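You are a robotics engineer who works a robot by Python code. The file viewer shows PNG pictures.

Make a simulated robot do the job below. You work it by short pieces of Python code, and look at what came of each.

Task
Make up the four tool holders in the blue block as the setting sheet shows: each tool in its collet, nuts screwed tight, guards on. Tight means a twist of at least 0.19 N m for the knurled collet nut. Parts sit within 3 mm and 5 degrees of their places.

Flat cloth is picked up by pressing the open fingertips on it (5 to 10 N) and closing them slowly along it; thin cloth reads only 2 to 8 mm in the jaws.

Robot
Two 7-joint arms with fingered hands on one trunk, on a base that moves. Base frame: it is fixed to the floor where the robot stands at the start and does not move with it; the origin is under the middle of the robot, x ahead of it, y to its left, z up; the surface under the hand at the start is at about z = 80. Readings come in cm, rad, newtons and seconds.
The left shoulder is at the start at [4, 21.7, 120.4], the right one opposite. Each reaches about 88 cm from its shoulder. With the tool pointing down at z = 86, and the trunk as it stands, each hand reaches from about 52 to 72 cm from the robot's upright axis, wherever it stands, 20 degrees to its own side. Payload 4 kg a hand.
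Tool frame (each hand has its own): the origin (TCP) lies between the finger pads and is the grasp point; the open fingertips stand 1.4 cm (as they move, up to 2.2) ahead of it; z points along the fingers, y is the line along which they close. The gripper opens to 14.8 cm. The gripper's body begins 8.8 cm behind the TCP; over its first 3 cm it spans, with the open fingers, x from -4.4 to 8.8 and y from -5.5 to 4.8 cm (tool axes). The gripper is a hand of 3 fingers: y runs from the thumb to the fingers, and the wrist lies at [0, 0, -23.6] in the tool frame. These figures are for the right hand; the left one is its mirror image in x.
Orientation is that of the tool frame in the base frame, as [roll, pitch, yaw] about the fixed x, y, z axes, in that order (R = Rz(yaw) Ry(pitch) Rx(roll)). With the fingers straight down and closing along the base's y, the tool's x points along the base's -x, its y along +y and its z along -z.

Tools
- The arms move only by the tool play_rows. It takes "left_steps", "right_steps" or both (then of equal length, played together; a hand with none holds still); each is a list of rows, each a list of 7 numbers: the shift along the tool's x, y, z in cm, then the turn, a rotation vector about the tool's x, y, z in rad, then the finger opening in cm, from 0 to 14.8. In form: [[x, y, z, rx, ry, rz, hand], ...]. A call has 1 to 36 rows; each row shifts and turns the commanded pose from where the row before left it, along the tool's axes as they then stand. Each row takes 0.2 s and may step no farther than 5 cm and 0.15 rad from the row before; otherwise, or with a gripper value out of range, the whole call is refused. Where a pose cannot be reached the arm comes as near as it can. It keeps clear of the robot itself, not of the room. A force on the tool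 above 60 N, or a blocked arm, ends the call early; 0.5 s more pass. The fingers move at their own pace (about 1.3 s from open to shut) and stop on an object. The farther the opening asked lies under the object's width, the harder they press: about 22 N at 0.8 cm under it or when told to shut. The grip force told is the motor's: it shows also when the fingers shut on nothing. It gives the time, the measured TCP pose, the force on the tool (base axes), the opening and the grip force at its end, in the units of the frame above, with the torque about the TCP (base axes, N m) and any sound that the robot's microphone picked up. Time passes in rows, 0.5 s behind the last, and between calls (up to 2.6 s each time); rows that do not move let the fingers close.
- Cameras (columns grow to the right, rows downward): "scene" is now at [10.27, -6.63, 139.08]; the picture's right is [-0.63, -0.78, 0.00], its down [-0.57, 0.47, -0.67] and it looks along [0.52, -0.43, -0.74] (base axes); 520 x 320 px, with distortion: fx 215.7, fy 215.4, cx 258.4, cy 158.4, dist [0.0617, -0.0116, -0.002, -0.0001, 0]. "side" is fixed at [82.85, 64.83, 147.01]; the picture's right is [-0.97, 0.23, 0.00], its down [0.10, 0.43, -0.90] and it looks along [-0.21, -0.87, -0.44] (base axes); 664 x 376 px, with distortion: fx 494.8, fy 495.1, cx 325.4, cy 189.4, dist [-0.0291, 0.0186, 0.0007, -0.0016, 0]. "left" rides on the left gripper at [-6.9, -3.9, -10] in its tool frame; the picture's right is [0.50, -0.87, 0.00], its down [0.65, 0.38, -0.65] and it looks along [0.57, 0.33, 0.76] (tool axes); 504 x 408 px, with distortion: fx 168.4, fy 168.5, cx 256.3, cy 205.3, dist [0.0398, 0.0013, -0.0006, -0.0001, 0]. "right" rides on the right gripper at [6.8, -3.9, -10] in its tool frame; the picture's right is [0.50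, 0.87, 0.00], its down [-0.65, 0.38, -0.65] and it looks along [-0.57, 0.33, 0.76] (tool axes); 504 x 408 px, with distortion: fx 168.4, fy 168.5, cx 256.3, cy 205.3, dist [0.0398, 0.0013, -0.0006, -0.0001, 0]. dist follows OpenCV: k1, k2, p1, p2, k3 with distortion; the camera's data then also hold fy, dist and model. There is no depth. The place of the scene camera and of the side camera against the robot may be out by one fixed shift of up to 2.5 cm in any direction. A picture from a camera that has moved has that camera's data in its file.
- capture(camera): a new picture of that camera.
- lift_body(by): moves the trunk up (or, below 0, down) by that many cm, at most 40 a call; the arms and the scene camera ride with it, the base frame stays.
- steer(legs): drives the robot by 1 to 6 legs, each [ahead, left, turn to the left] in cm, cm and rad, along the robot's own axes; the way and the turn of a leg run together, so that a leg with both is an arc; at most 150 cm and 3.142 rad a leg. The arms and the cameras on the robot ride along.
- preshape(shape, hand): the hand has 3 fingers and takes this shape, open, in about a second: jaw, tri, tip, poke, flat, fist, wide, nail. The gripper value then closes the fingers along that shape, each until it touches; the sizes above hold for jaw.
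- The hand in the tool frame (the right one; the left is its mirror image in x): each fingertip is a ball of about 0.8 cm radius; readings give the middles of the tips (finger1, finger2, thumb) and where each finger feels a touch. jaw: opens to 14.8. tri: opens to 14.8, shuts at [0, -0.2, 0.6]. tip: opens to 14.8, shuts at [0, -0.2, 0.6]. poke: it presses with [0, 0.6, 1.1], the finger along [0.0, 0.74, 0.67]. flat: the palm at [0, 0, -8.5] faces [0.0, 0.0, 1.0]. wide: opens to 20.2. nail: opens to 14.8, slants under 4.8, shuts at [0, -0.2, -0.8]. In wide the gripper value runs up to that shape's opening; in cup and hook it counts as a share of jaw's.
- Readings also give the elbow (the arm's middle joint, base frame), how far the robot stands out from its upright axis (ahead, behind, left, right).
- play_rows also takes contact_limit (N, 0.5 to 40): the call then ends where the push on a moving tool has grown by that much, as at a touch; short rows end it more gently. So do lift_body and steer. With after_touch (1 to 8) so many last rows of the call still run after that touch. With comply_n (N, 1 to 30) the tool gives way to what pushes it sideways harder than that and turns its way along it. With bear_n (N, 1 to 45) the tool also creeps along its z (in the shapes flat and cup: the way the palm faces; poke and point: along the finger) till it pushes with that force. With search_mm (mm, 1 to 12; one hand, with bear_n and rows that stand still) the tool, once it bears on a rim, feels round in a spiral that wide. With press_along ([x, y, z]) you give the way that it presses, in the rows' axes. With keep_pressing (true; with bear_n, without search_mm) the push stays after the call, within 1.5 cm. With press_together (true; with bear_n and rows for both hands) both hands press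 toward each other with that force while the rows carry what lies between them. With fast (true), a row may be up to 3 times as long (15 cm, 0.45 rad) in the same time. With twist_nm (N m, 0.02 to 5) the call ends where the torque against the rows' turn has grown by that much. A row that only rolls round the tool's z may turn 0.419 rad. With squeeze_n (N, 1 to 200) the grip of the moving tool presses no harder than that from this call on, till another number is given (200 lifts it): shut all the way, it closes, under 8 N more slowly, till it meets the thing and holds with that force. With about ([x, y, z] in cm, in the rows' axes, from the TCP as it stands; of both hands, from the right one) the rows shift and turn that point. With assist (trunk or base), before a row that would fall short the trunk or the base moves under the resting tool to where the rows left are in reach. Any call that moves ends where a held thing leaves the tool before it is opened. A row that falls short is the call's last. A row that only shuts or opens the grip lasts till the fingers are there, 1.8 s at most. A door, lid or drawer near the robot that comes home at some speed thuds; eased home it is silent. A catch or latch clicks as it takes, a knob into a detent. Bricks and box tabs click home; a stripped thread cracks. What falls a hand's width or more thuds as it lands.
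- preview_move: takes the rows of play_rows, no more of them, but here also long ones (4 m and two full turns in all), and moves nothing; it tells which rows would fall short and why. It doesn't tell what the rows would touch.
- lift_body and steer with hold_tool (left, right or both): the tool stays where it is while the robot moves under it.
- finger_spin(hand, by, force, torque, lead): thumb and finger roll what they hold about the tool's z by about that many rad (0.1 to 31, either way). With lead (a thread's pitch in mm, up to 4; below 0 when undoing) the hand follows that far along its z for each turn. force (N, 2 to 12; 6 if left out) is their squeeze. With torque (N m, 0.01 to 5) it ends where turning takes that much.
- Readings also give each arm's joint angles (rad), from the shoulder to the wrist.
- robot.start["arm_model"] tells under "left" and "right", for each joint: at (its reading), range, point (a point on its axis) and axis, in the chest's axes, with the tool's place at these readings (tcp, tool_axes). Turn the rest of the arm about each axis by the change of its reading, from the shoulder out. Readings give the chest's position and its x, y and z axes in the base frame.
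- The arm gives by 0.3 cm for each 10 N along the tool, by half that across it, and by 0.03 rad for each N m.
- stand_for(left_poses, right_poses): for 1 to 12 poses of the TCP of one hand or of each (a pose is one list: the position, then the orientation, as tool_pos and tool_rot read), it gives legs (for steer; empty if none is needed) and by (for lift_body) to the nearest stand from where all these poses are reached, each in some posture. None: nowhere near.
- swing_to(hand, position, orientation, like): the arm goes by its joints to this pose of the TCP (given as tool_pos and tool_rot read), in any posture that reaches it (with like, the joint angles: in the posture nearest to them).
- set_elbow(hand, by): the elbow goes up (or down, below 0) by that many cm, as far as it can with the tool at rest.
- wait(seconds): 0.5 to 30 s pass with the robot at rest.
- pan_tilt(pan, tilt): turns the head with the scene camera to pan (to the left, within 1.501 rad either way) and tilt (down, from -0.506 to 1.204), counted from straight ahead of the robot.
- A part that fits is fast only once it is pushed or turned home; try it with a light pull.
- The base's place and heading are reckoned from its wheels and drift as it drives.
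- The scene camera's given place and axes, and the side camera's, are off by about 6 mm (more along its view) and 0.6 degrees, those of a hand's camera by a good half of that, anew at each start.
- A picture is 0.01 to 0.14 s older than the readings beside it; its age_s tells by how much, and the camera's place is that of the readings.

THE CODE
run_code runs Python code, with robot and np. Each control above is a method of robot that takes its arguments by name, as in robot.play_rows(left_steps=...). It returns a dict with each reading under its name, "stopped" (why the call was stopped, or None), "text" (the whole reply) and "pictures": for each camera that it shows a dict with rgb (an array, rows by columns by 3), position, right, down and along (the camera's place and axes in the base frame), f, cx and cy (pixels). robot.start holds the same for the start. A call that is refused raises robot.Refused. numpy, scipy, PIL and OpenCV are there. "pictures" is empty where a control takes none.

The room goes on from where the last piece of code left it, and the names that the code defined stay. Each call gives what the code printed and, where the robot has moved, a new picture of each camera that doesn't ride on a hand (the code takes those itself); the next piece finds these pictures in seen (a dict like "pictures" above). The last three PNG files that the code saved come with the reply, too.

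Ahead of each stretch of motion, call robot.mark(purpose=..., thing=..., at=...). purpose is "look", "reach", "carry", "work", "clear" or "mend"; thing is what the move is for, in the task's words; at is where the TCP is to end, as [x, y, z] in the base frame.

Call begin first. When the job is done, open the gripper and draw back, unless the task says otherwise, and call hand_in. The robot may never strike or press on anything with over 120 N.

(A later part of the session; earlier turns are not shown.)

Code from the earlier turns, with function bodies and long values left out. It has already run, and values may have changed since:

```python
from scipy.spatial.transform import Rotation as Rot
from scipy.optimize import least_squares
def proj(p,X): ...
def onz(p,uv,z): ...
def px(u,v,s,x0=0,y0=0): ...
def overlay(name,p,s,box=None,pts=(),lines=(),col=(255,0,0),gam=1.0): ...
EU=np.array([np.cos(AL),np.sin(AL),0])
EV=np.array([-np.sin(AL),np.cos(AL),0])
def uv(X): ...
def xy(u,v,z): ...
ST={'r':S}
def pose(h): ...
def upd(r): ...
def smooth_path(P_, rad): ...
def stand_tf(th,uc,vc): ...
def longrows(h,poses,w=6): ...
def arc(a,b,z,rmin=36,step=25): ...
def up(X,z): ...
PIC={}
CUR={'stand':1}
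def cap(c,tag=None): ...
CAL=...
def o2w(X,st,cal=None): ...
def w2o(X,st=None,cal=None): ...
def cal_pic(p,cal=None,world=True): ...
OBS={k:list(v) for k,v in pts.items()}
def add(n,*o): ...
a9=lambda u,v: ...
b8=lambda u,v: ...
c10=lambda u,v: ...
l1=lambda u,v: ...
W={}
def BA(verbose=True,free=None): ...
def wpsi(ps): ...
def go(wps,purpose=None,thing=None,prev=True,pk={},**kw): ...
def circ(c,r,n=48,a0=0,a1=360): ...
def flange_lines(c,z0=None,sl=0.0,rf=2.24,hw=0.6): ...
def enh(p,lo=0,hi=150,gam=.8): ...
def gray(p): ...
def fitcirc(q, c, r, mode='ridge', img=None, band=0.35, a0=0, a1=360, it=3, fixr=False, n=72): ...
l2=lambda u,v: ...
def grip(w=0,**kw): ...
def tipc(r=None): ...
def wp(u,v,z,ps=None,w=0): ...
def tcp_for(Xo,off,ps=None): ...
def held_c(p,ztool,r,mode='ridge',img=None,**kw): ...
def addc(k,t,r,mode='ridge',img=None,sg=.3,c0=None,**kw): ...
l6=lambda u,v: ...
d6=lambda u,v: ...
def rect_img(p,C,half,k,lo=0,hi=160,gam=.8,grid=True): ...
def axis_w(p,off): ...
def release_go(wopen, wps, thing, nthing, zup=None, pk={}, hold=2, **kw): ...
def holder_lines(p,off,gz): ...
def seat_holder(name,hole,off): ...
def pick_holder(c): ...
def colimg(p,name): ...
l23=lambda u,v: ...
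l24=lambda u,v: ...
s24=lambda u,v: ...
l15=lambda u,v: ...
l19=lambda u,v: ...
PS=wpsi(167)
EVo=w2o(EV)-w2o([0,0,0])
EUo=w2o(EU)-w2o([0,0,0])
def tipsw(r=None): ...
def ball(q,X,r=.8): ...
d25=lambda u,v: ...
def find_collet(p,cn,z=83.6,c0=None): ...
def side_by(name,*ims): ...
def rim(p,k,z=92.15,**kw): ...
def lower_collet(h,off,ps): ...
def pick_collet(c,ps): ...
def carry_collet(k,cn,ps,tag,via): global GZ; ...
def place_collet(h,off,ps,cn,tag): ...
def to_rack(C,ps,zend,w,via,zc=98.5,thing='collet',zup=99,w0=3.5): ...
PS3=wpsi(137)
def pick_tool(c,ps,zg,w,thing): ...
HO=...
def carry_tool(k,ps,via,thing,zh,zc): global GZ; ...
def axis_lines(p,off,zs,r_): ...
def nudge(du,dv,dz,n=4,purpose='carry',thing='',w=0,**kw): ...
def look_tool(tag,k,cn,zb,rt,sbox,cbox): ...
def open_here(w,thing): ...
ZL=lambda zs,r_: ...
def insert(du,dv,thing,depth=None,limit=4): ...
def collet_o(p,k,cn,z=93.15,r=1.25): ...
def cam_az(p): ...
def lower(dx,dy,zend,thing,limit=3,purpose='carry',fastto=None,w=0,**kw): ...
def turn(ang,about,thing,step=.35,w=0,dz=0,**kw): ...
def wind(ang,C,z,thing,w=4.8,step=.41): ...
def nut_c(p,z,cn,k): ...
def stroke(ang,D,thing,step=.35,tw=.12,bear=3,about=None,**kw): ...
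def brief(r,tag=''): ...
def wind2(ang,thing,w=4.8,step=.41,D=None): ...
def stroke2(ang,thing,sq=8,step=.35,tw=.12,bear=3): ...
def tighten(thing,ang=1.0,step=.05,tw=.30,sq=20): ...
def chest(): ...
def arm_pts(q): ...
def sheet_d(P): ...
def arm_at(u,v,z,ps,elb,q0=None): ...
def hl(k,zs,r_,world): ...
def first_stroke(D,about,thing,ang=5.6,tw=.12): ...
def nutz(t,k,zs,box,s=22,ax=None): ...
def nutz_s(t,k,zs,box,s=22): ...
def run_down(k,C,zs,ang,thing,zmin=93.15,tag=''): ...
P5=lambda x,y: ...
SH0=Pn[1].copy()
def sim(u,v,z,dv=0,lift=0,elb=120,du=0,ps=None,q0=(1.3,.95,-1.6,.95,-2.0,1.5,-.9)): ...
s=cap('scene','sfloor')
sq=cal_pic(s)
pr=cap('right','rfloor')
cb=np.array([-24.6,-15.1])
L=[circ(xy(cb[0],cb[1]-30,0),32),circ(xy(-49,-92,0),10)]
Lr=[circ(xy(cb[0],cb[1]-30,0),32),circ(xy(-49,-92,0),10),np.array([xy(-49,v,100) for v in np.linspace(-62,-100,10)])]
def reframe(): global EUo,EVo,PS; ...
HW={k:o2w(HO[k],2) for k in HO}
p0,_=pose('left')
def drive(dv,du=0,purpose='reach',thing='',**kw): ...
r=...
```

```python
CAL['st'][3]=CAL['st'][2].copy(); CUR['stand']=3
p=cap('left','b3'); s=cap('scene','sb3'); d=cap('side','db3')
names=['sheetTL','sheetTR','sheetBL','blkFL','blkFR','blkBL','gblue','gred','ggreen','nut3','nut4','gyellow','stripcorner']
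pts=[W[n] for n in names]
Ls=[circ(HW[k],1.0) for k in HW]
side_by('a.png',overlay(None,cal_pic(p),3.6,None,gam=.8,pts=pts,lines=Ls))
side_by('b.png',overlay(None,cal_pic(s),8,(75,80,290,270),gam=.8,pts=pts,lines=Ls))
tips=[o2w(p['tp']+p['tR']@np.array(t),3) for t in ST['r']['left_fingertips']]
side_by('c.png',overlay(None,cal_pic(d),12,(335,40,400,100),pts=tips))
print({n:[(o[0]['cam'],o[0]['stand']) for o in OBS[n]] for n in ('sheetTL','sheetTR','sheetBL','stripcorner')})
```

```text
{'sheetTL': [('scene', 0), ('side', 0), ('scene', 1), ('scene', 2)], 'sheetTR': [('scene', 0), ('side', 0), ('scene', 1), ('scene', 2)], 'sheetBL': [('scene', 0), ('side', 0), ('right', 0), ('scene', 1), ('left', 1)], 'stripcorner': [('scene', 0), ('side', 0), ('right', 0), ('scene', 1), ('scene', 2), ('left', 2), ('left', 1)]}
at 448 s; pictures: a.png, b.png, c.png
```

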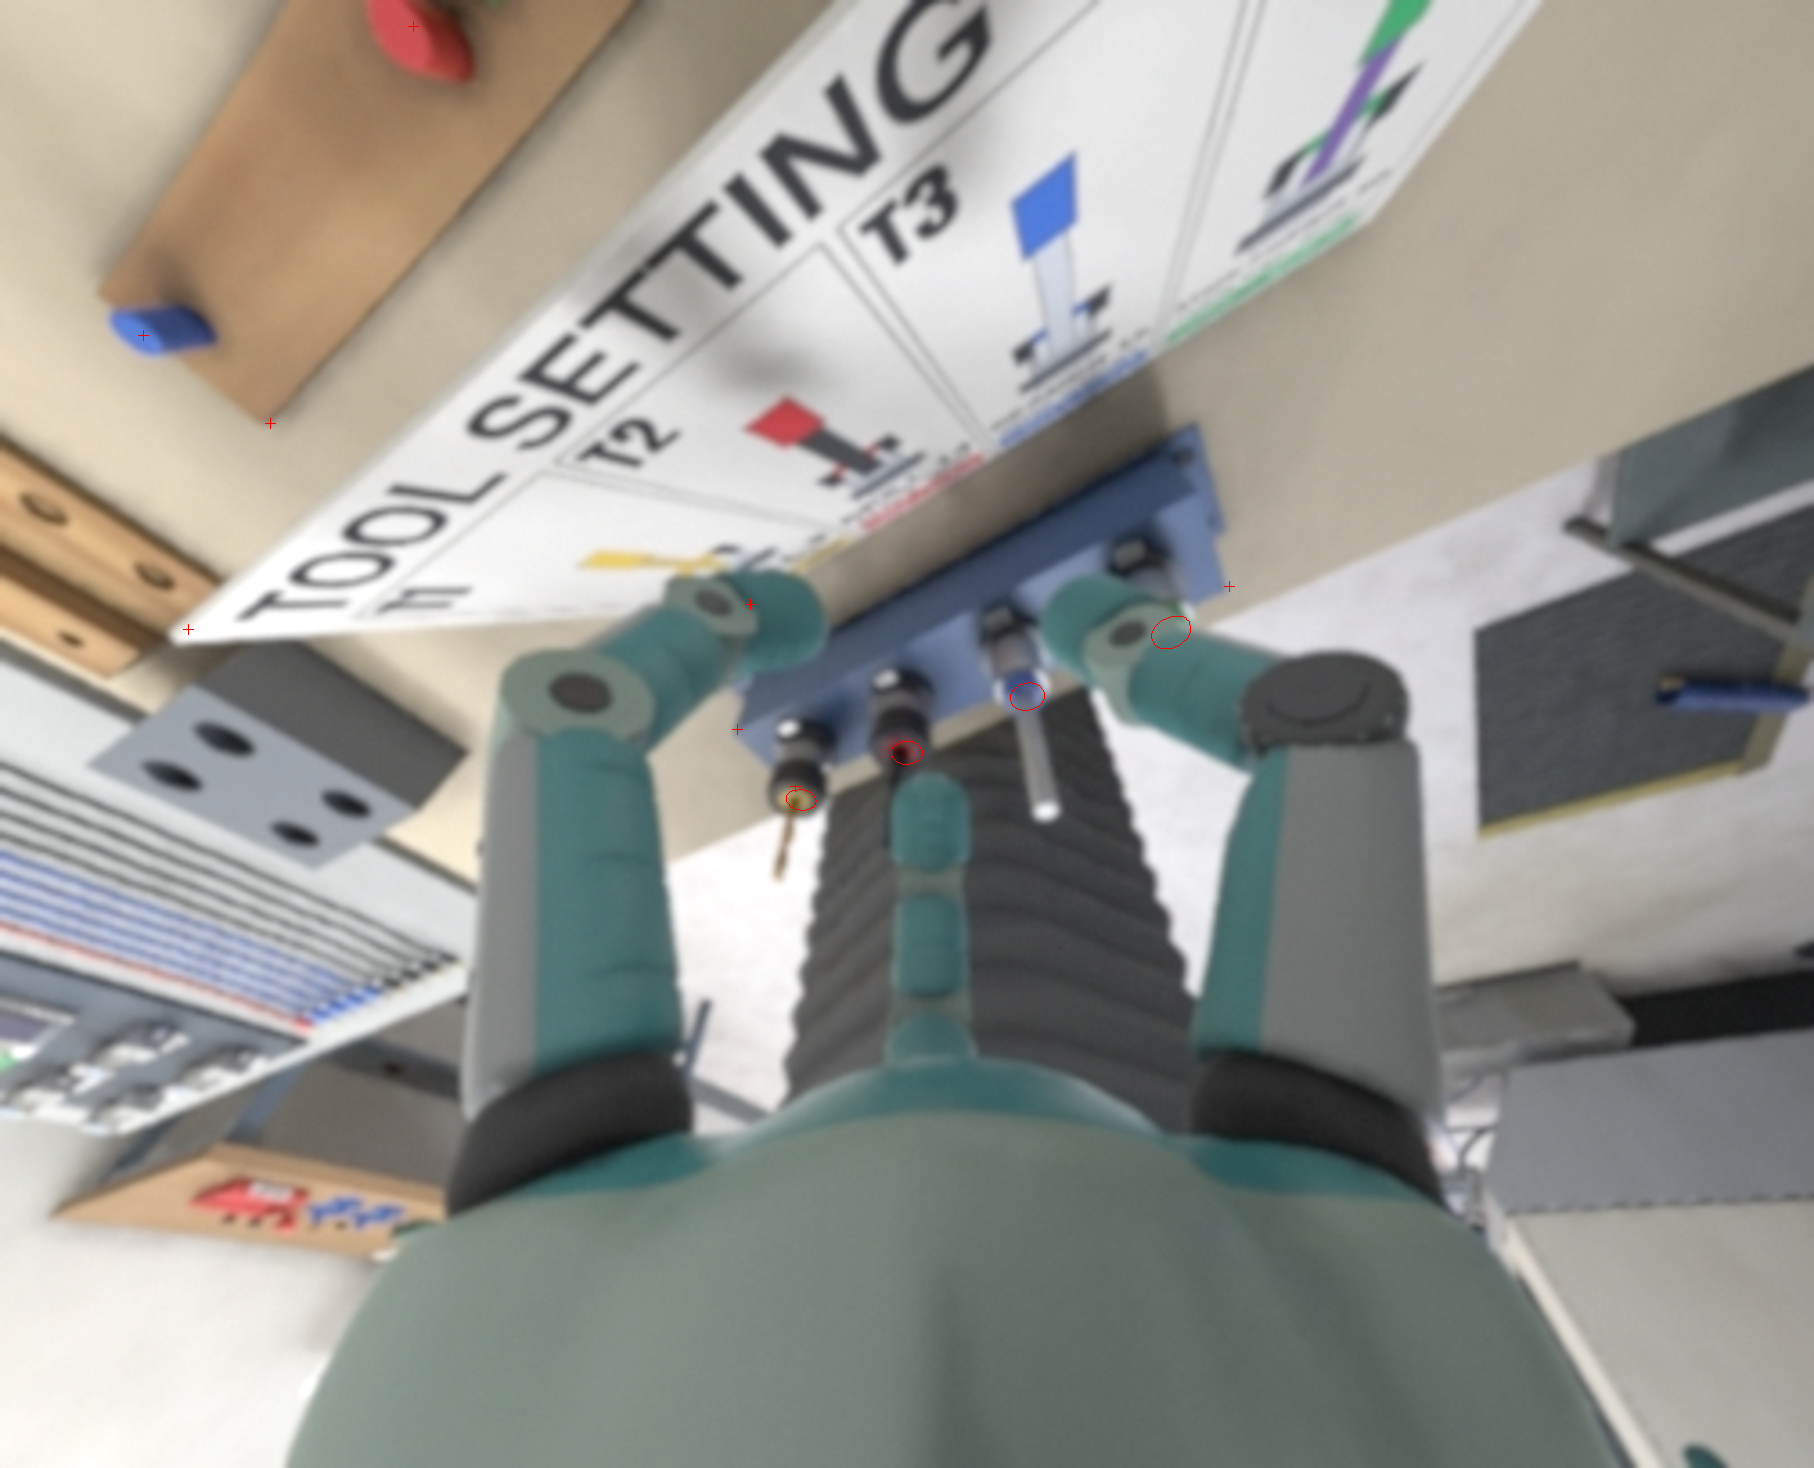

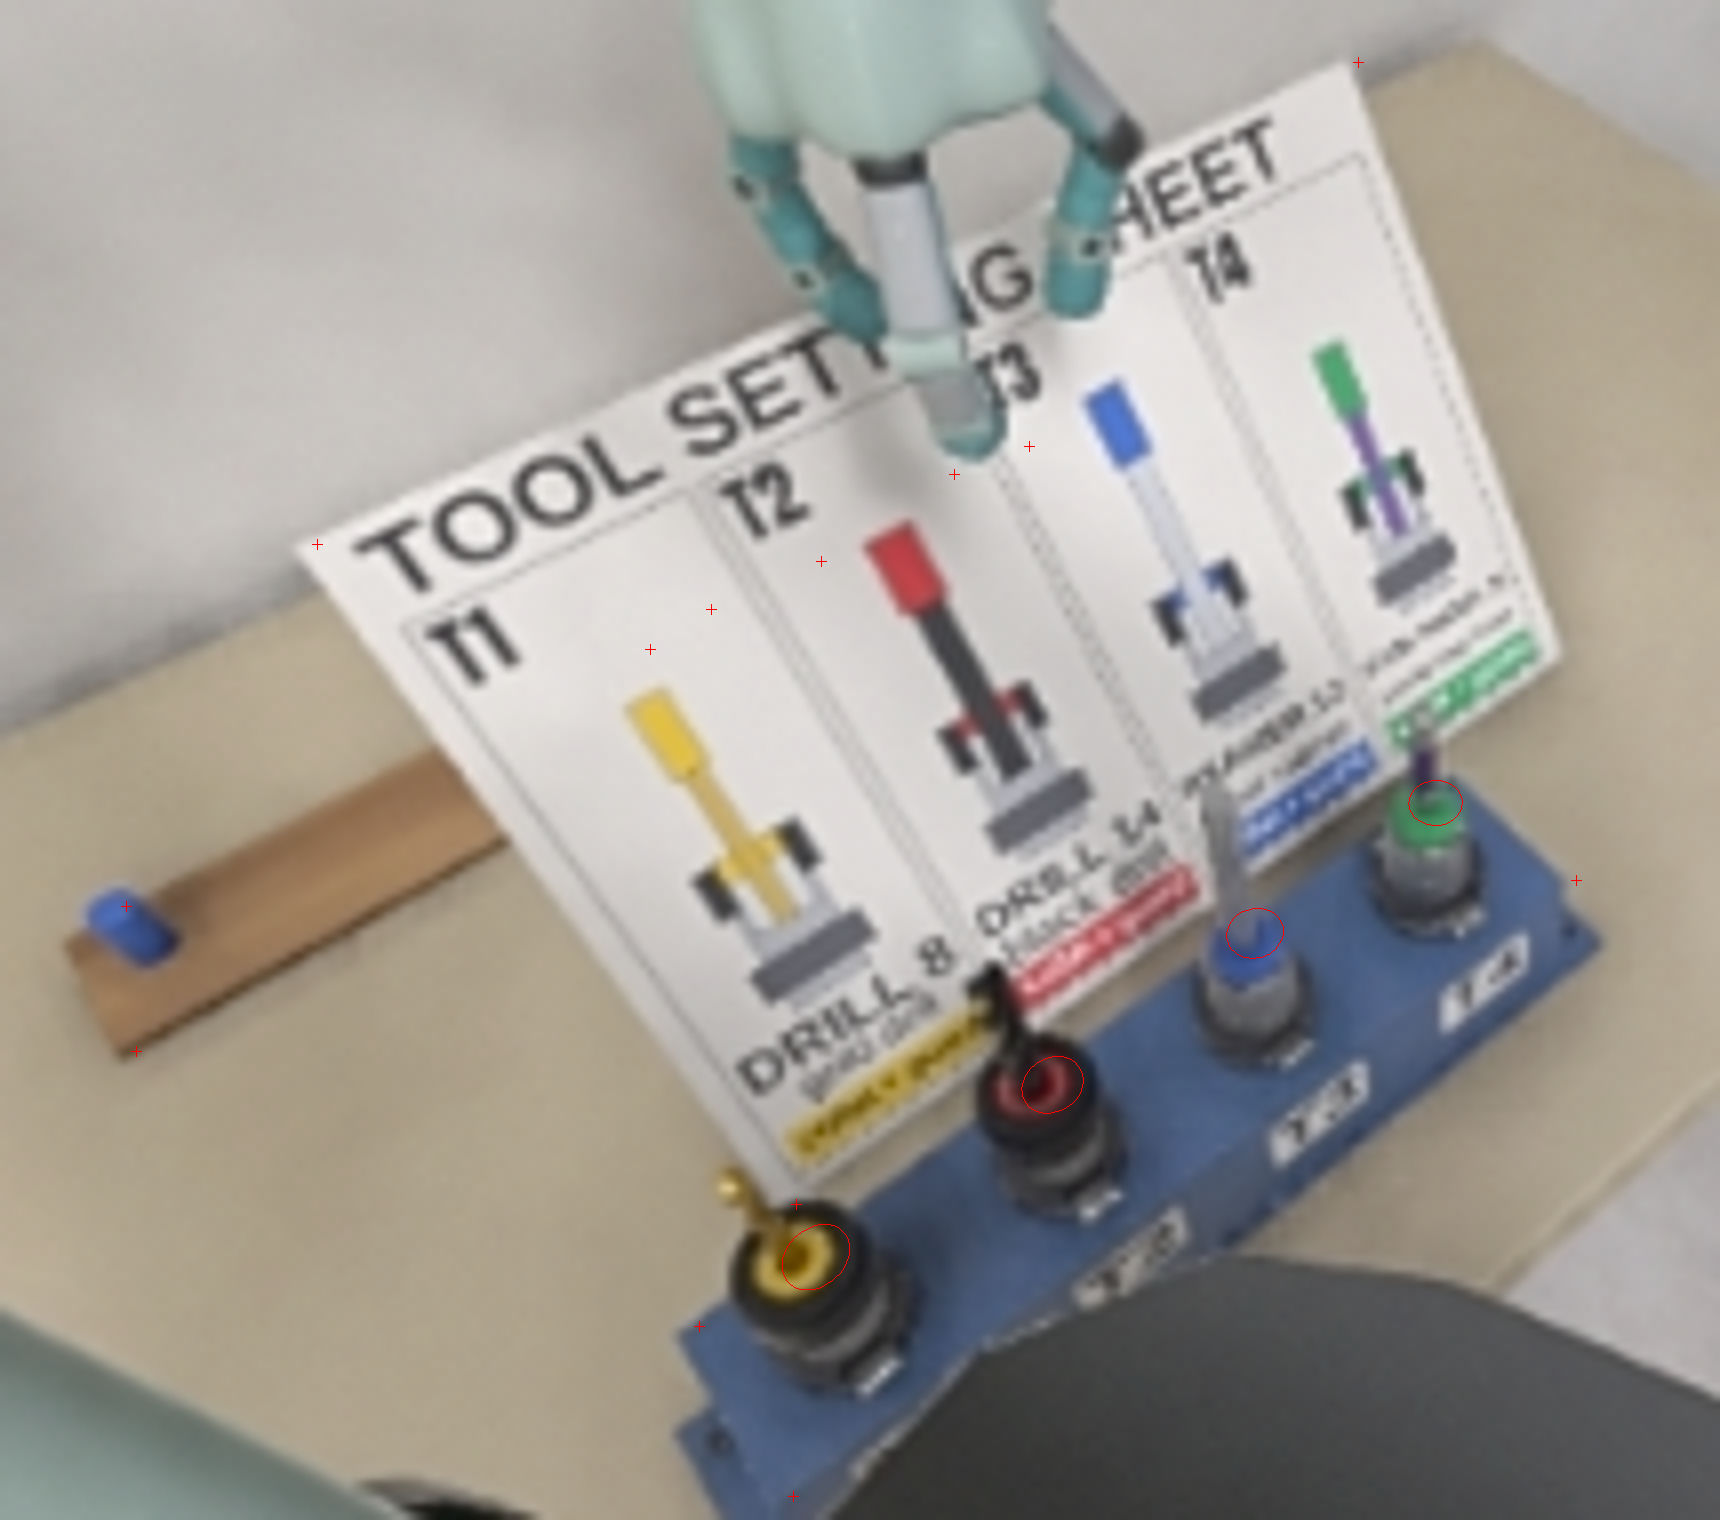

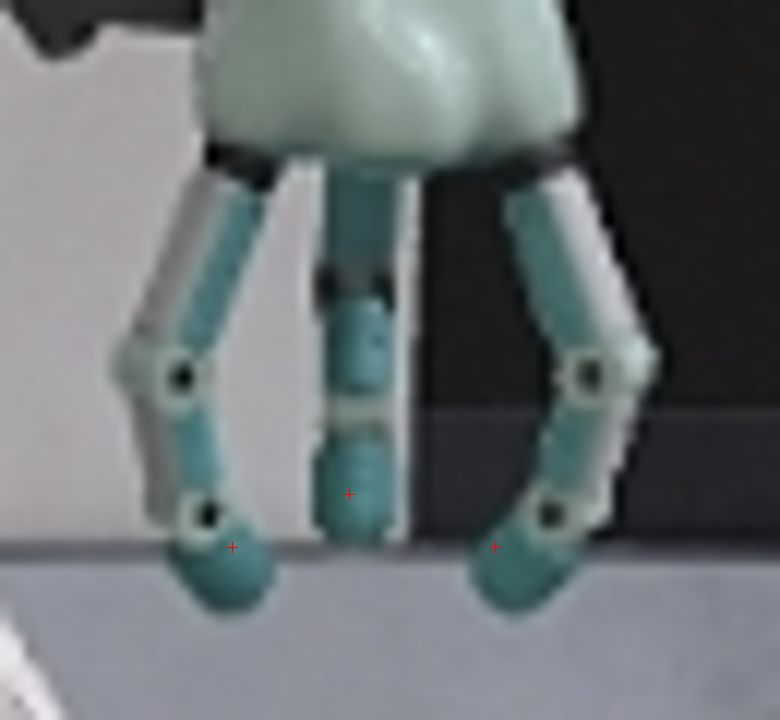

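```python
def localise(n,obs,prior=None):
    x0=CAL['st'][n].copy()
    def f(x):
        cal=dict(CAL); cal['st']=dict(CAL['st']); cal['st'][n]=x
        return np.concatenate([(proj(cal_pic(p,cal),X)[0]-np.array(u))/sg for p,X,u,sg in obs])
    so=least_squares(f,x0,loss='soft_l1'); CAL['st'][n]=so.x; print(so.x,so.fun.reshape(-1,2).round(1).tolist()); reframe()
    global PS,PS3; PS=wpsi(167); PS3=wpsi(137)
    for k in HW: HO[k]=w2o(HW[k])
p=PIC['b3']; s=PIC['sb3']; h=lambda x,y:px(x,y,3.6,0,0); g=lambda x,y:px(x,y,8,75,80)
HT=lambda k:HW[k]+[0,0,.1]
localise(3,[(p,W['sheetTL'],h(172,637),1),(p,W['gblue'],h(137,333),1),(p,W['stripcorner'],h(268,422),1),(p,HT('T1'),h(795,798),.7),(p,HT('T2'),h(900,751),.7),(p,W['blkFR'],h(1226,585),1),
 (s,W['sheetTL'],g(293,548),1),(s,W['sheetTR'],g(1344,62),1),(s,W['gblue'],g(113,911),1),(s,W['stripcorner'],g(122,1058),1),(s,HT('T1'),g(793,1262),1),(s,HT('T2'),g(1038,1087),1),(s,W['blkBL'],g(678,1335),1)])
c,Rc=chest(); Pn=arm_pts(np.array(ST['r']['left_joint angles'])); SH0=Pn[1].copy(); print(Pn.round(1),PS,HO)
for z in (111,95,88,82.4):
    for e in (118,122,126,140): arm_at(47.55,-54.6,z,PS,e,(1.5,.95,-1.9,.95,-1.8,1.4,-.9))
```

```text
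[-1.333 -0.276  0.051] [[0.0, -1.5], [-0.6, 1.4], [-1.4, 1.0], [-0.0, 1.4], [0.0, 1.2], [-1.0, 0.3], [0.8, -0.0], [0.2, 0.1], [-0.2, -0.0], [0.0, -0.3], [1.0, -0.4], [0.1, -0.2], [1.0, -0.6]]
[[-10.1 -31.3 130.2]
 [ -3.8 -28.2 130.2]
 [  7.  -27.9 131.6]
 [ 32.5 -30.1 135. ]
 [ 32.  -39.5 135.3]
 [ 25.2 -57.1 135. ]
 [ 25.2 -57.1 129.5]
 [ 25.2 -57.3 111.4]] 164.05539106162055 {'T4': array([ 22.78 , -72.157,  93.15 ]), 'T3': array([ 24.985, -64.07 ,  93.15 ]), 'T2': array([ 27.049, -55.903,  93.15 ]), 'T1': array([ 29.264, -47.726,  93.15 ])}
(47.55, -54.6, 111) err 0.00 q [ 1.29  1.05 -0.87  1.11 -2.86  2.45 -1.46] elbow [ 32.4 -32.6 126.4] wrist [ 47.5 -54.6 134.6] d upper 21.4 fore 21.4 hand 13.4
(47.55, -54.6, 111) err 0.00 q [ 1.29  1.05 -0.87  1.11 -2.86  2.45 -1.46] elbow [ 32.4 -32.6 126.4] wrist [ 47.5 -54.6 134.6] d upper 21.4 fore 21.4 hand 13.4
(47.55, -54.6, 111) err 0.00 q [ 1.38  1.08 -1.06  1.11 -2.67  2.33 -1.35] elbow [ 32.6 -32.  127.9] wrist [ 47.5 -54.6 134.6] d upper 23.0 fore 22.9 hand 13.4
(47.55, -54.6, 111) err 0.00 q [ 2.13  1.   -2.47  1.11 -1.6   1.61 -1.02] elbow [ 31.4 -32.3 139.4] wrist [ 47.5 -54.6 134.6] d upper 33.9 fore 30.9 hand 13.4
(47.55, -54.6, 95) err 0.00 q [ 0.97  1.01 -0.86  1.04 -2.55  1.91 -1.16] elbow [ 31.1 -32.1 119.6] wrist [ 47.5 -54.6 118.6] d upper 15.5 fore 13.3 hand 12.5
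(47.55, -54.6, 95) err 0.00 q [ 1.17  1.06 -1.27  1.04 -2.24  1.71 -1.03] elbow [ 31.9 -31.9 123. ] wrist [ 47.5 -54.6 118.6] d upper 18.5 fore 15.5 hand 12.5
(47.55, -54.6, 95) err 0.00 q [ 1.4   1.07 -1.71  1.04 -1.94  1.52 -0.94] elbow [ 32.4 -32.5 126.3] wrist [ 47.5 -54.6 118.6] d upper 21.3 fore 16.8 hand 12.5
(47.55, -54.6, 95) err 0.00 q [ 1.79  0.94 -2.57  1.04 -1.27  1.15 -0.93] elbow [ 31.8 -36.3 132.7] wrist [ 47.5 -54.6 118.6] d upper 26.9 fore 17.7 hand 12.5
(47.55, -54.6, 88) err 0.00 q [ 1.02  0.97 -1.19  0.89 -2.22  1.57 -1.04] elbow [ 30.7 -33.6 119.1] wrist [ 47.5 -54.6 111.6] d upper 14.6 fore 10.2 hand 12.5
(47.55, -54.6, 88) err 0.00 q [ 1.23  0.99 -1.66  0.89 -1.87  1.37 -0.96] elbow [ 31.4 -34.5 122.3] wrist [ 47.5 -54.6 111.6] d upper 17.2 fore 11.5 hand 12.5
(47.55, -54.6, 88) err 0.00 q [ 1.43  0.95 -2.13  0.89 -1.5   1.18 -0.94] elbow [ 31.6 -36.3 125.4] wrist [ 47.5 -54.6 111.6] d upper 19.8 fore 12.4 hand 12.5
(47.55, -54.6, 88) err 0.01 q [ 1.58  0.86 -2.57  0.89 -1.08  1.02 -0.99] elbow [ 31.1 -39.  127.9] wrist [ 47.5 -54.6 111.6] d upper 22.3 fore 12.7 hand 12.4
(47.55, -54.6, 82.4) err 0.00 q [ 1.1   0.88 -1.6   0.69 -1.81  1.29 -1.04] elbow [ 29.7 -37.1 118.4] wrist [ 47.6 -54.6 106. ] d upper 13.6 fore 7.1 hand 12.5
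(47.55, -54.6, 82.4) err 0.00 q [ 1.27  0.85 -2.11  0.69 -1.35  1.11 -1.04] elbow [ 30.  -38.9 121. ] wrist [ 47.5 -54.6 106. ] d upper 15.8 fore 8.1 hand 12.4
(47.55, -54.6, 82.4) err 0.00 q [ 1.38  0.78 -2.52  0.69 -0.94  0.99 -1.11] elbow [ 29.7 -41.  122.5] wrist [ 47.5 -54.6 106. ] d upper 17.4 fore 8.4 hand 12.4
(47.55, -54.6, 82.4) err 0.01 q [ 1.39  0.77 -2.57  0.69 -0.88  0.98 -1.12] elbow [ 29.6 -41.2 122.7] wrist [ 47.5 -54.6 106. ] d upper 17.6 fore 8.5 hand 12.4
at 448 s; pictures: none, as the robot has not moved
```

```python
def clear_now():
    P=arm_pts(np.array(ST['r']['left_joint angles'])); seg=lambda a,b:a+np.linspace(0,1,30)[:,None]*(b-a)
    print('elbow',P[3].round(1),'d elbow %.1f fore %.1f'%(sheet_d(P[3])[0],min(sheet_d(seg(P[4],P[5])).min(),sheet_d(seg(P[3],P[4])).min())),'chest z',ST['r']['chest position'][2])
n3=uv(W['nut3'])
r=go([wp(47.8,-55,111.5,PS,5.8),wp(n3[0],n3[1],100,PS,5.8),wp(n3[0],n3[1],87.3,PS,5.8)],'reach','collet nut for T3',pk=dict(vmax=3.6,rad=4,w0=5.5,vmin=.6,acc=.8))
if r:
    clear_now(); p=cap('left','n3a'); d=cap('side','dn3a'); s=cap('scene','sn3a')
    q=cal_pic(p); c3,r_,e,n=fitcirc(q,W['nut3'],1.02,'out',band=.55); print(uv(c3).round(2),w2o(c3),r_,e,n)
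    Ls=[circ(c3,1.02),circ(c3-[0,0,2.2],2.0)]
    side_by('a.png',overlay(None,q,2,None,gam=.8),overlay(None,q,7,(200,120,320,240),gam=.6,lines=Ls))
    side_by('b.png',overlay(None,cal_pic(d),5,(240,40,420,215),gam=.8),overlay(None,cal_pic(s),4,(60,40,290,240),gam=.8))
```

```text
17 rows
t 451.9 stopped: None
left pos [60.23, -72.77, 87.22] psi 163.9 tilt [-0.16  0.08] F [0.9, 0.2, -0.2] M [0.05, 0.03, -0.02] w 5.72 g 0.1
   q [1.264, 0.998, -1.766, 0.913, -1.782, 1.306, -0.937] elbow [50.07, -49.25, 123.09] tips [[-3.22, 1.88, 0.69], [3.07, 1.81, 0.59], [-0.03, -3.74, 0.45]]
   left joints allow a turn about the tool's z of : [2.094, -4.014]
elbow [ 31.7 -34.5 122.9] d elbow 17.6 fore 12.1 chest z 130.19
[ 47.38 -54.68  82.65] [ 60.117 -72.762  82.65 ] 1.0244063113244786 0.0022266455997869165 72
at 452 s; pictures: scene, side, a.png, b.png
```

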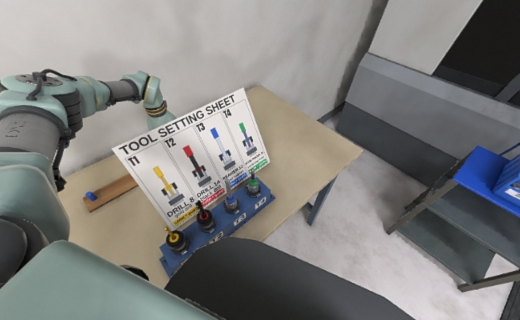

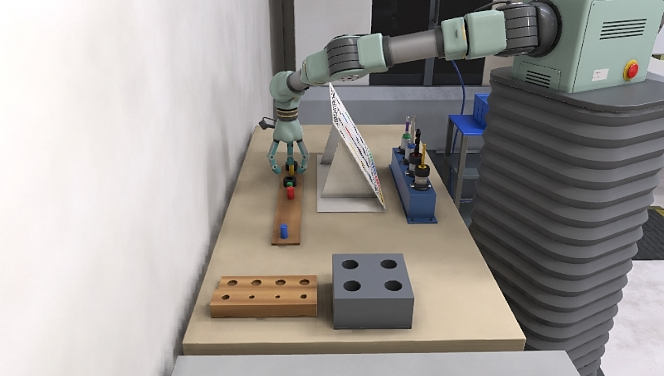

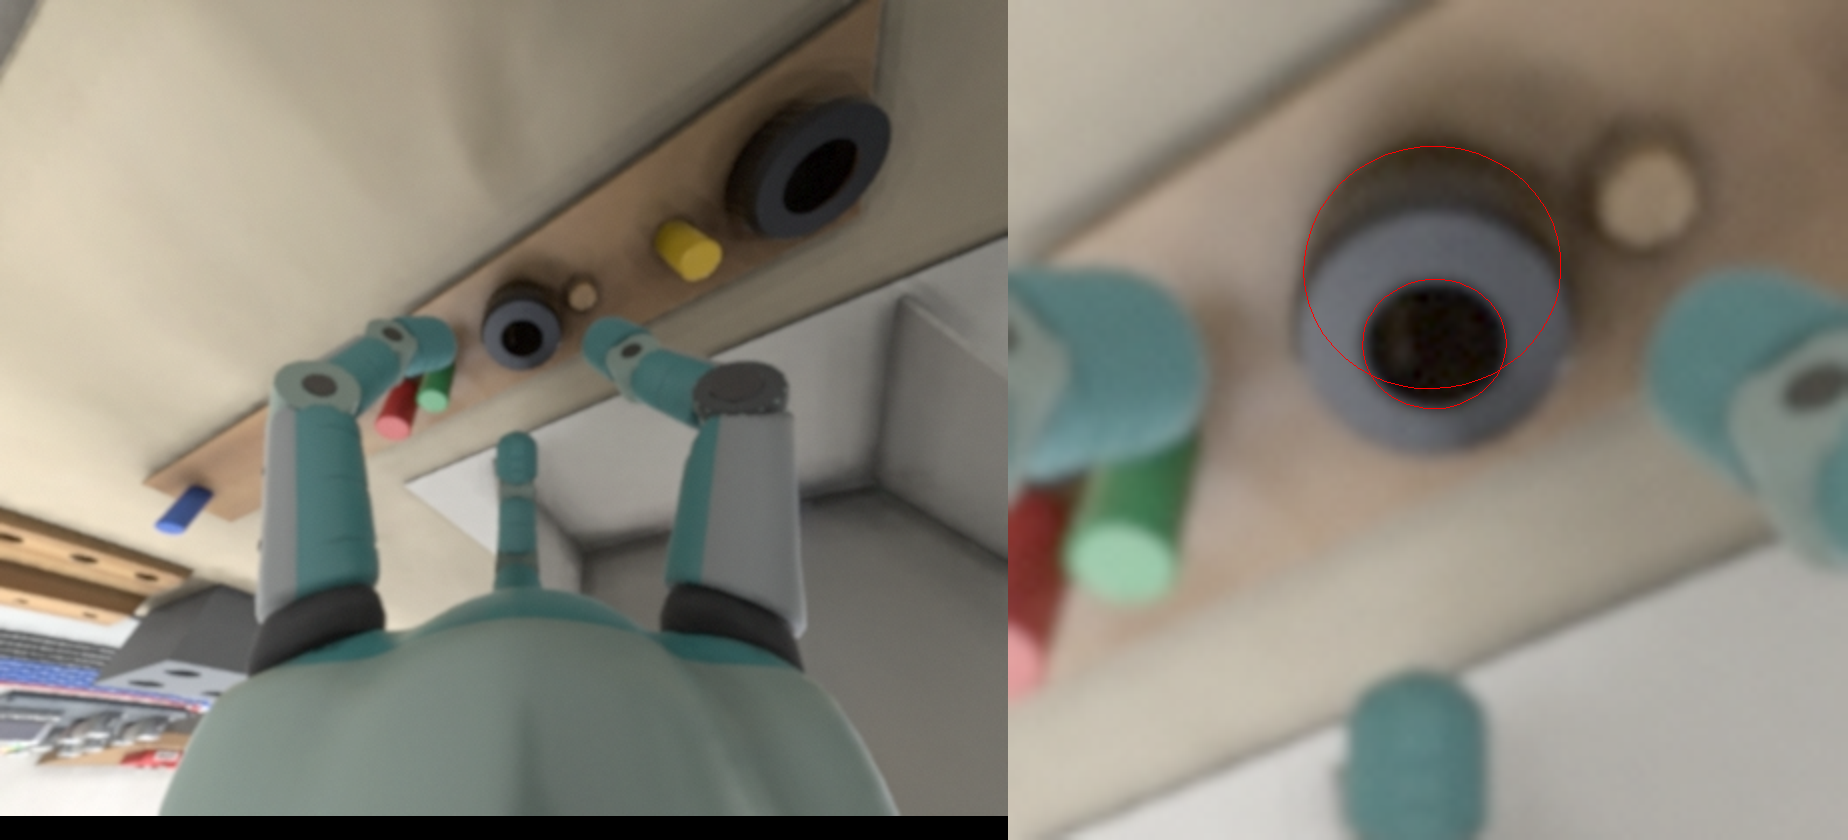

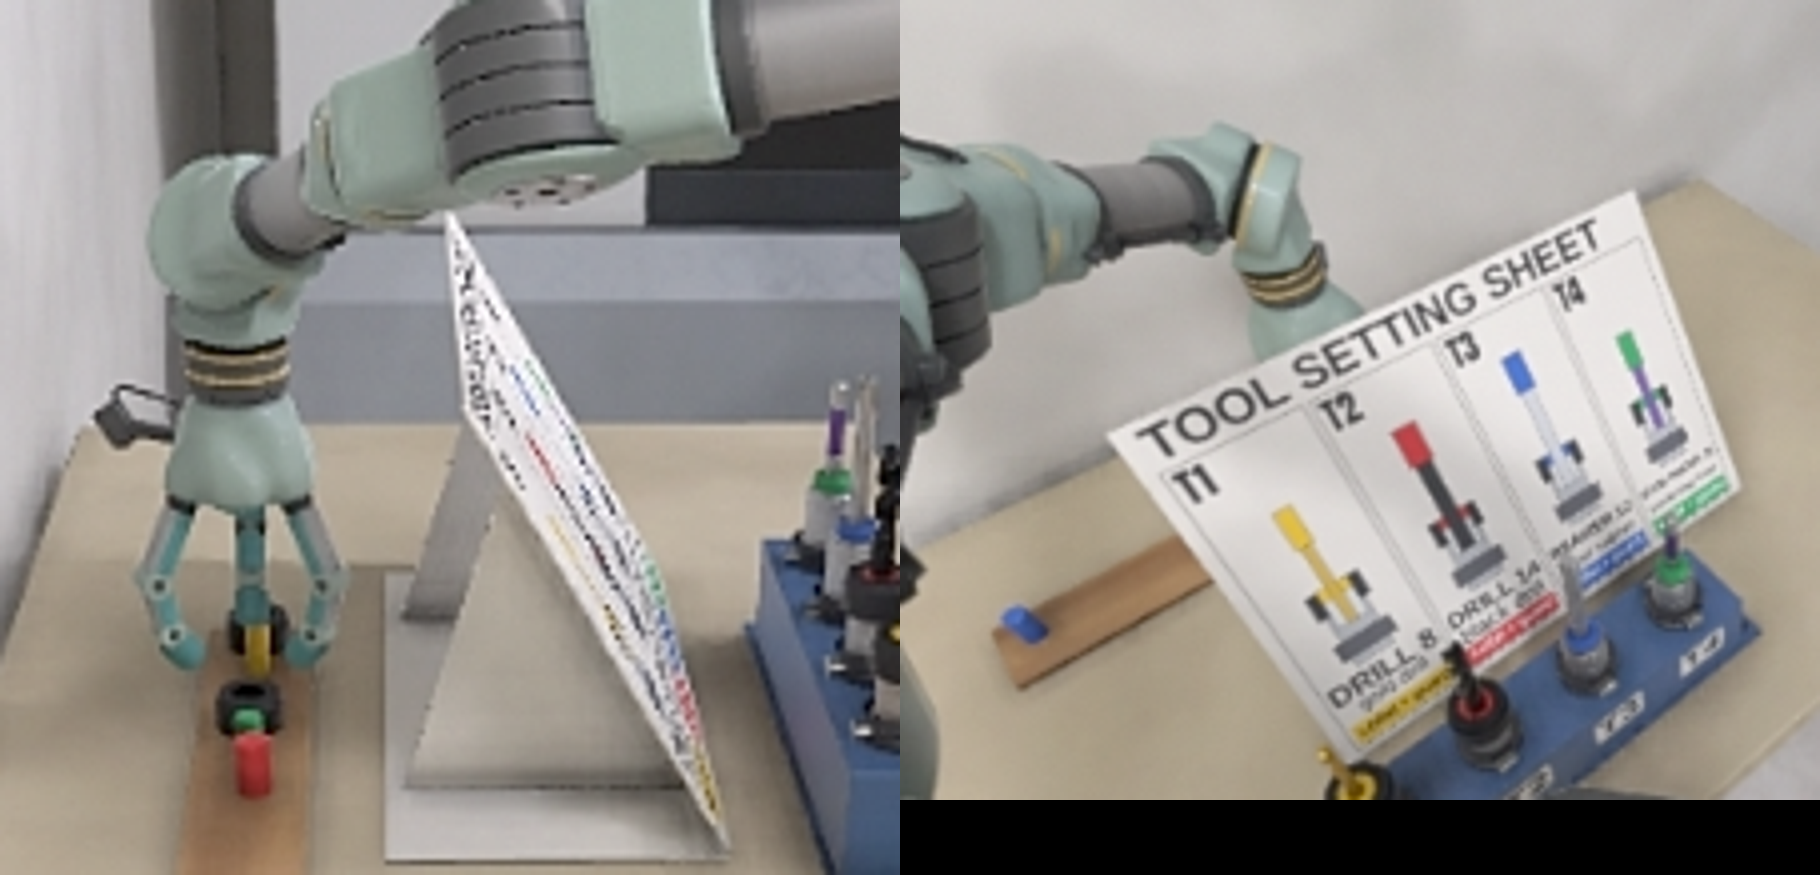

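```python
p=PIC['n3a']; q=cal_pic(p)
u0=px(1645-1008,196,7,200,120); print(u0)
for z in (80.43,81,81.5,82,82.5,83.5):
    X=onz(q,u0,z); c_,r_,e,n=fitcirc(q,X,.7,'in',band=.35); print(z,uv(c_).round(2),round(r_,2),'rel nut',(uv(c_)-uv(c3)).round(2))
print('cam',uv(q['position']).round(1))
for k,cn,r0,z in (('gyellow','yellow',.7,83.5),('ggreen','green',.83,83.5),('gred','red',.97,83.5)):
    X0=W[k].copy(); X0[2]=z; c_,r_,e,n=fitcirc(q,X0,r0,'in',band=.4); print(k,uv(c_).round(2),round(r_,2),round(e,3))
c_,r_,e,n=fitcirc(q,W['nut4'],1.02,'out',band=.5); print('nut4',uv(c_).round(2),r_,e)
side_by('a.png',overlay(None,enh(q,20,170,.8),14,(255,95,375,175)))
side_by('b.png',overlay(None,enh(cal_pic(PIC['dn3a']),0,200,.6),20,(275,160,305,200)),overlay(None,enh(cal_pic(PIC['db3']),0,200,.6),20,(275,160,305,200)),overlay(None,enh(cal_pic(PIC['n1a']),0,160,.7),14,(245,255,285,305)))
```

```text
[290.571 147.571]
80.43 [ 46.77 -58.03  80.43] 0.66 rel nut [-0.61 -3.35 -2.22]
81 [ 47.04 -58.05  81.  ] 0.64 rel nut [-0.34 -3.37 -1.65]
81.5 [ 47.27 -58.07  81.5 ] 0.62 rel nut [-0.11 -3.38 -1.15]
82 [ 47.5  -58.08  82.  ] 0.6 rel nut [ 0.12 -3.4  -0.65]
82.5 [ 47.72 -58.1   82.5 ] 0.58 rel nut [ 0.34 -3.42 -0.15]
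83.5 [ 48.19 -58.13  83.5 ] 0.54 rel nut [ 0.8  -3.45  0.85]
cam [ 54.7 -58.6  97.7]
gyellow [ 47.14 -62.65  83.5 ] 0.75 0.018
ggreen [ 46.99 -48.81  83.5 ] 0.77 0.02
gred [ 46.65 -45.68  83.5 ] 0.81 0.022
nut4 [ 47.42 -66.91  82.65] 1.0524280206545804 0.019736930103240923
at 452 s; pictures: a.png, b.png
```

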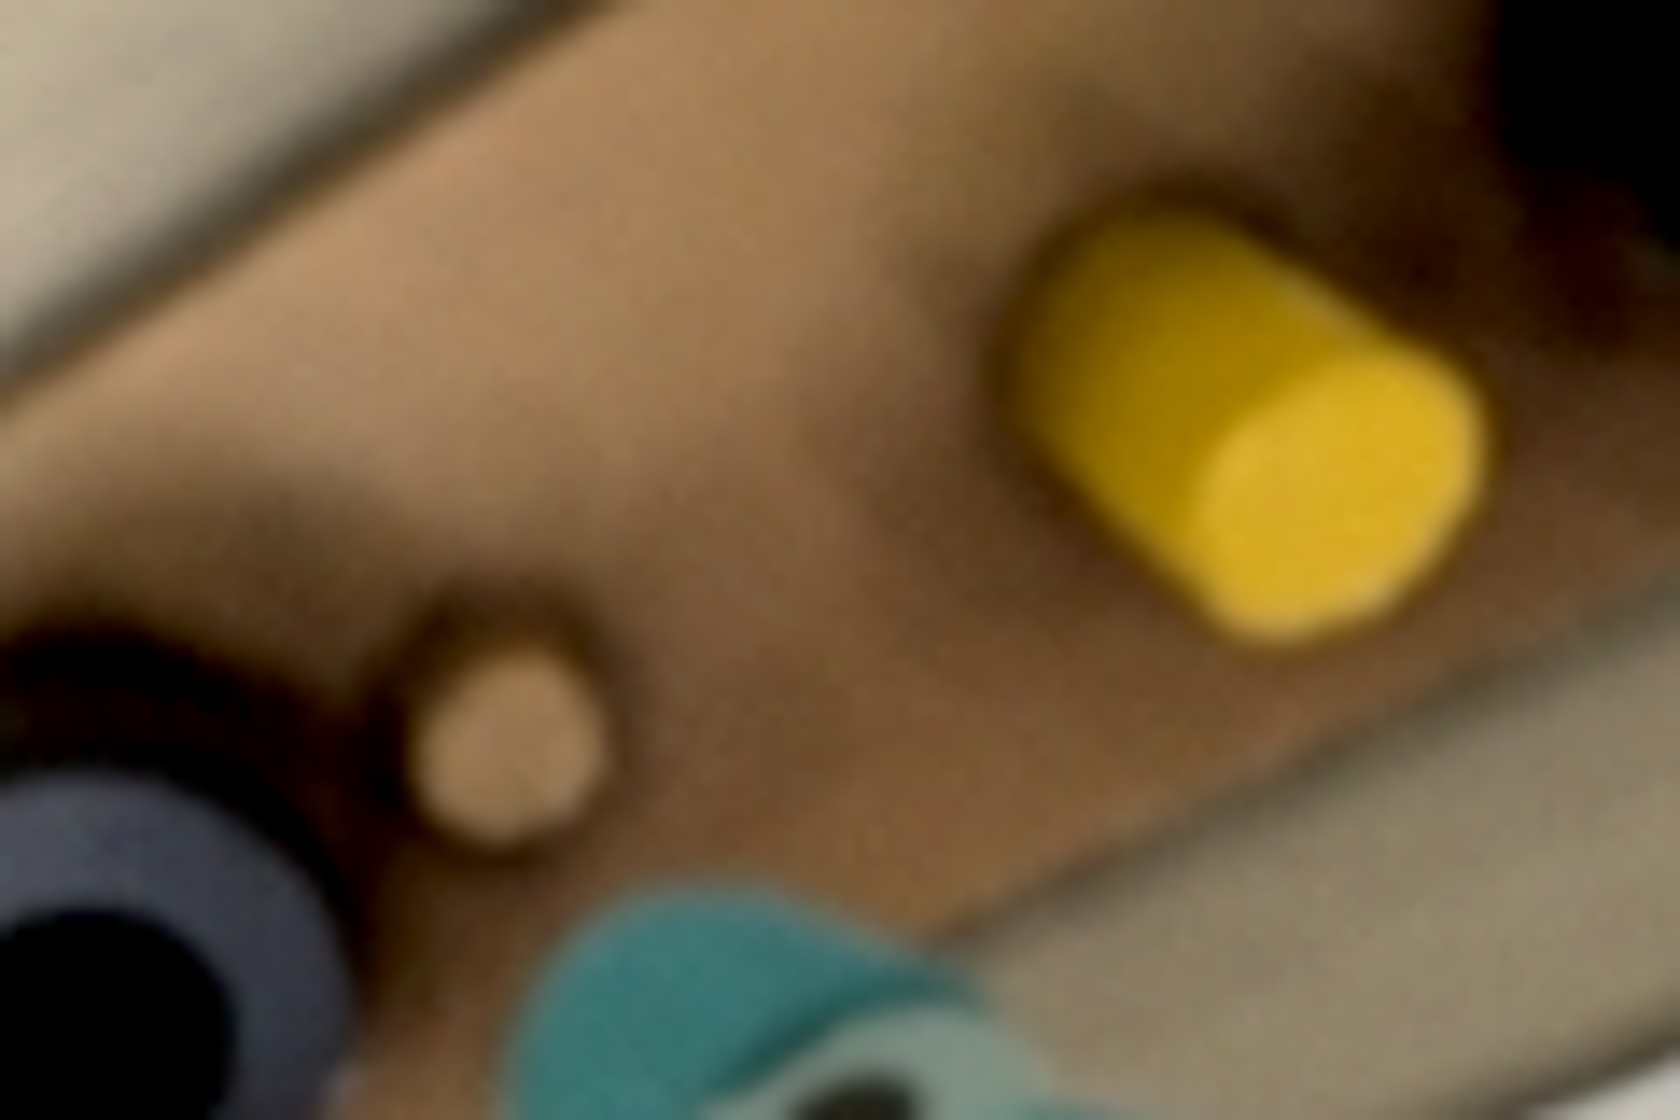

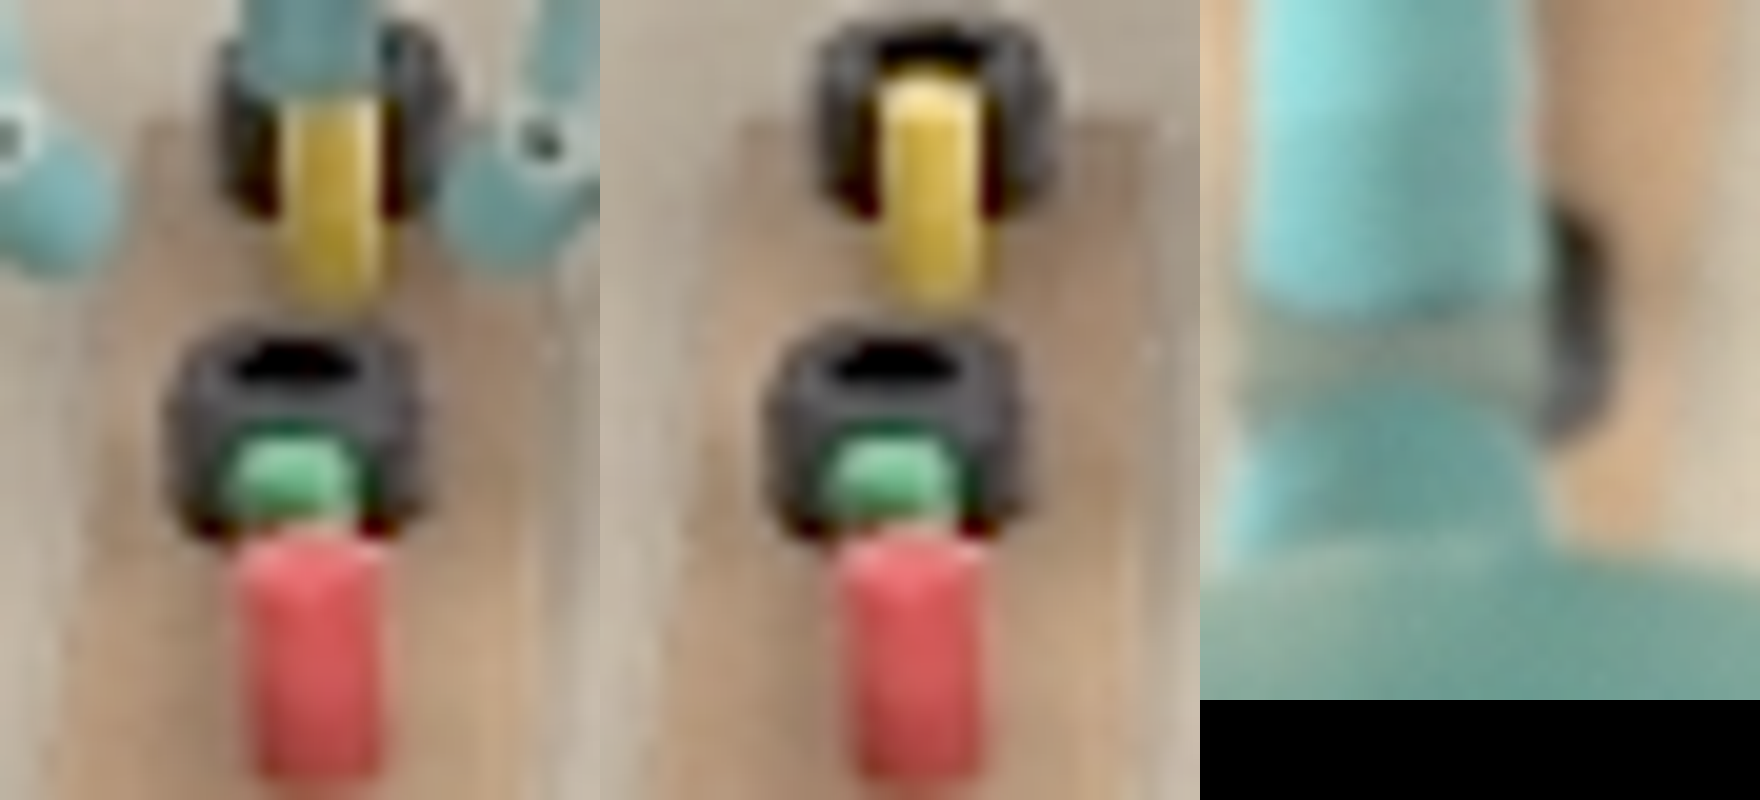

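```python
X=w2o(c3)+[0,.12,0]; P3=PS+36
r=go([(X[0],X[1],85.6,P3,5.2),(X[0],X[1],82.6,P3,5.0)],'reach','collet nut for T3',pk=dict(vmax=1.0,vmin=.4,acc=.4,rad=.6,w0=5.7))
clear_now(); pa=cap('left','n3b0')
cc,_,_,_=fitcirc(cal_pic(pa),c3,1.02,'out',band=.5); print('nut',uv(cc).round(2),'tcp',uv(o2w(pose('left')[0],3)).round(2))
if not r['stopped'] and np.linalg.norm(w2o(cc)[:2]-pose('left')[0][:2])<.4:
    r=grip(0,squeeze_n=12); GN=pose('left')[0][2]; print(tipc())
p=cap('left','n3b'); d=cap('side','dn3b')
print(held_c(p,pose('left')[0][2]-82.65,1.02,'out'))
side_by('a.png',overlay(None,cal_pic(p),2),overlay(None,cal_pic(d),14,(260,145,320,205),gam=.7))
```

```text
10 rows
t 454.2 stopped: None
left pos [60.09, -72.72, 82.72] psi -159.9 tilt [ 0.03 -0.09] F [-0.5, -0.3, 0.0] M [-0.01, 0.0, 0.02] w 4.99 g 0.1
   q [1.141, 0.916, -1.698, 0.759, -1.744, 1.239, -0.363] elbow [48.39, -50.75, 119.75] tips [[-2.82, 1.64, 0.57], [2.83, 1.58, 0.61], [-0.02, -3.41, 0.63]]
   left joints allow a turn about the tool's z of : [2.618, -3.316]
elbow [ 30.5 -36.4 119.6] d elbow 14.5 fore 8.8 chest z 130.19
nut [ 47.47 -54.71  82.65] tcp [ 47.34 -54.65  82.72]
t 455.8 stopped: None
left pos [60.08, -72.71, 82.67] psi -160.0 tilt [ 0.01 -0.03] F [-0.4, -0.2, 0.1] M [0.0, -0.02, 0.0] w 3.99 g 12.0
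   q [1.14, 0.916, -1.698, 0.761, -1.744, 1.239, -0.363] elbow [48.6, -50.56, 119.56] tips [[-2.22, 1.27, 0.54], [2.34, 1.32, 0.49], [0.03, -2.67, 0.46]]
   left_mean force : [0.06, 0.0, -0.08]
   left_touch : [[-1.71, 0.98, 0.51], [1.84, 1.15, 0.44], [-0.06, -2.17, 0.53]]
   right_mean force : [0.07, -0.2, 0.03]
   left joints allow a turn about the tool's z of : [2.618, -3.316]
(array([ 0.075, -0.032]), np.float64(2.638267352279297), np.float64(0.49666666666666665))
(array([0.02, 0.05, 0.02]), np.float64(1.036), 0.016, 72)
at 456 s; pictures: scene, side, a.png
```

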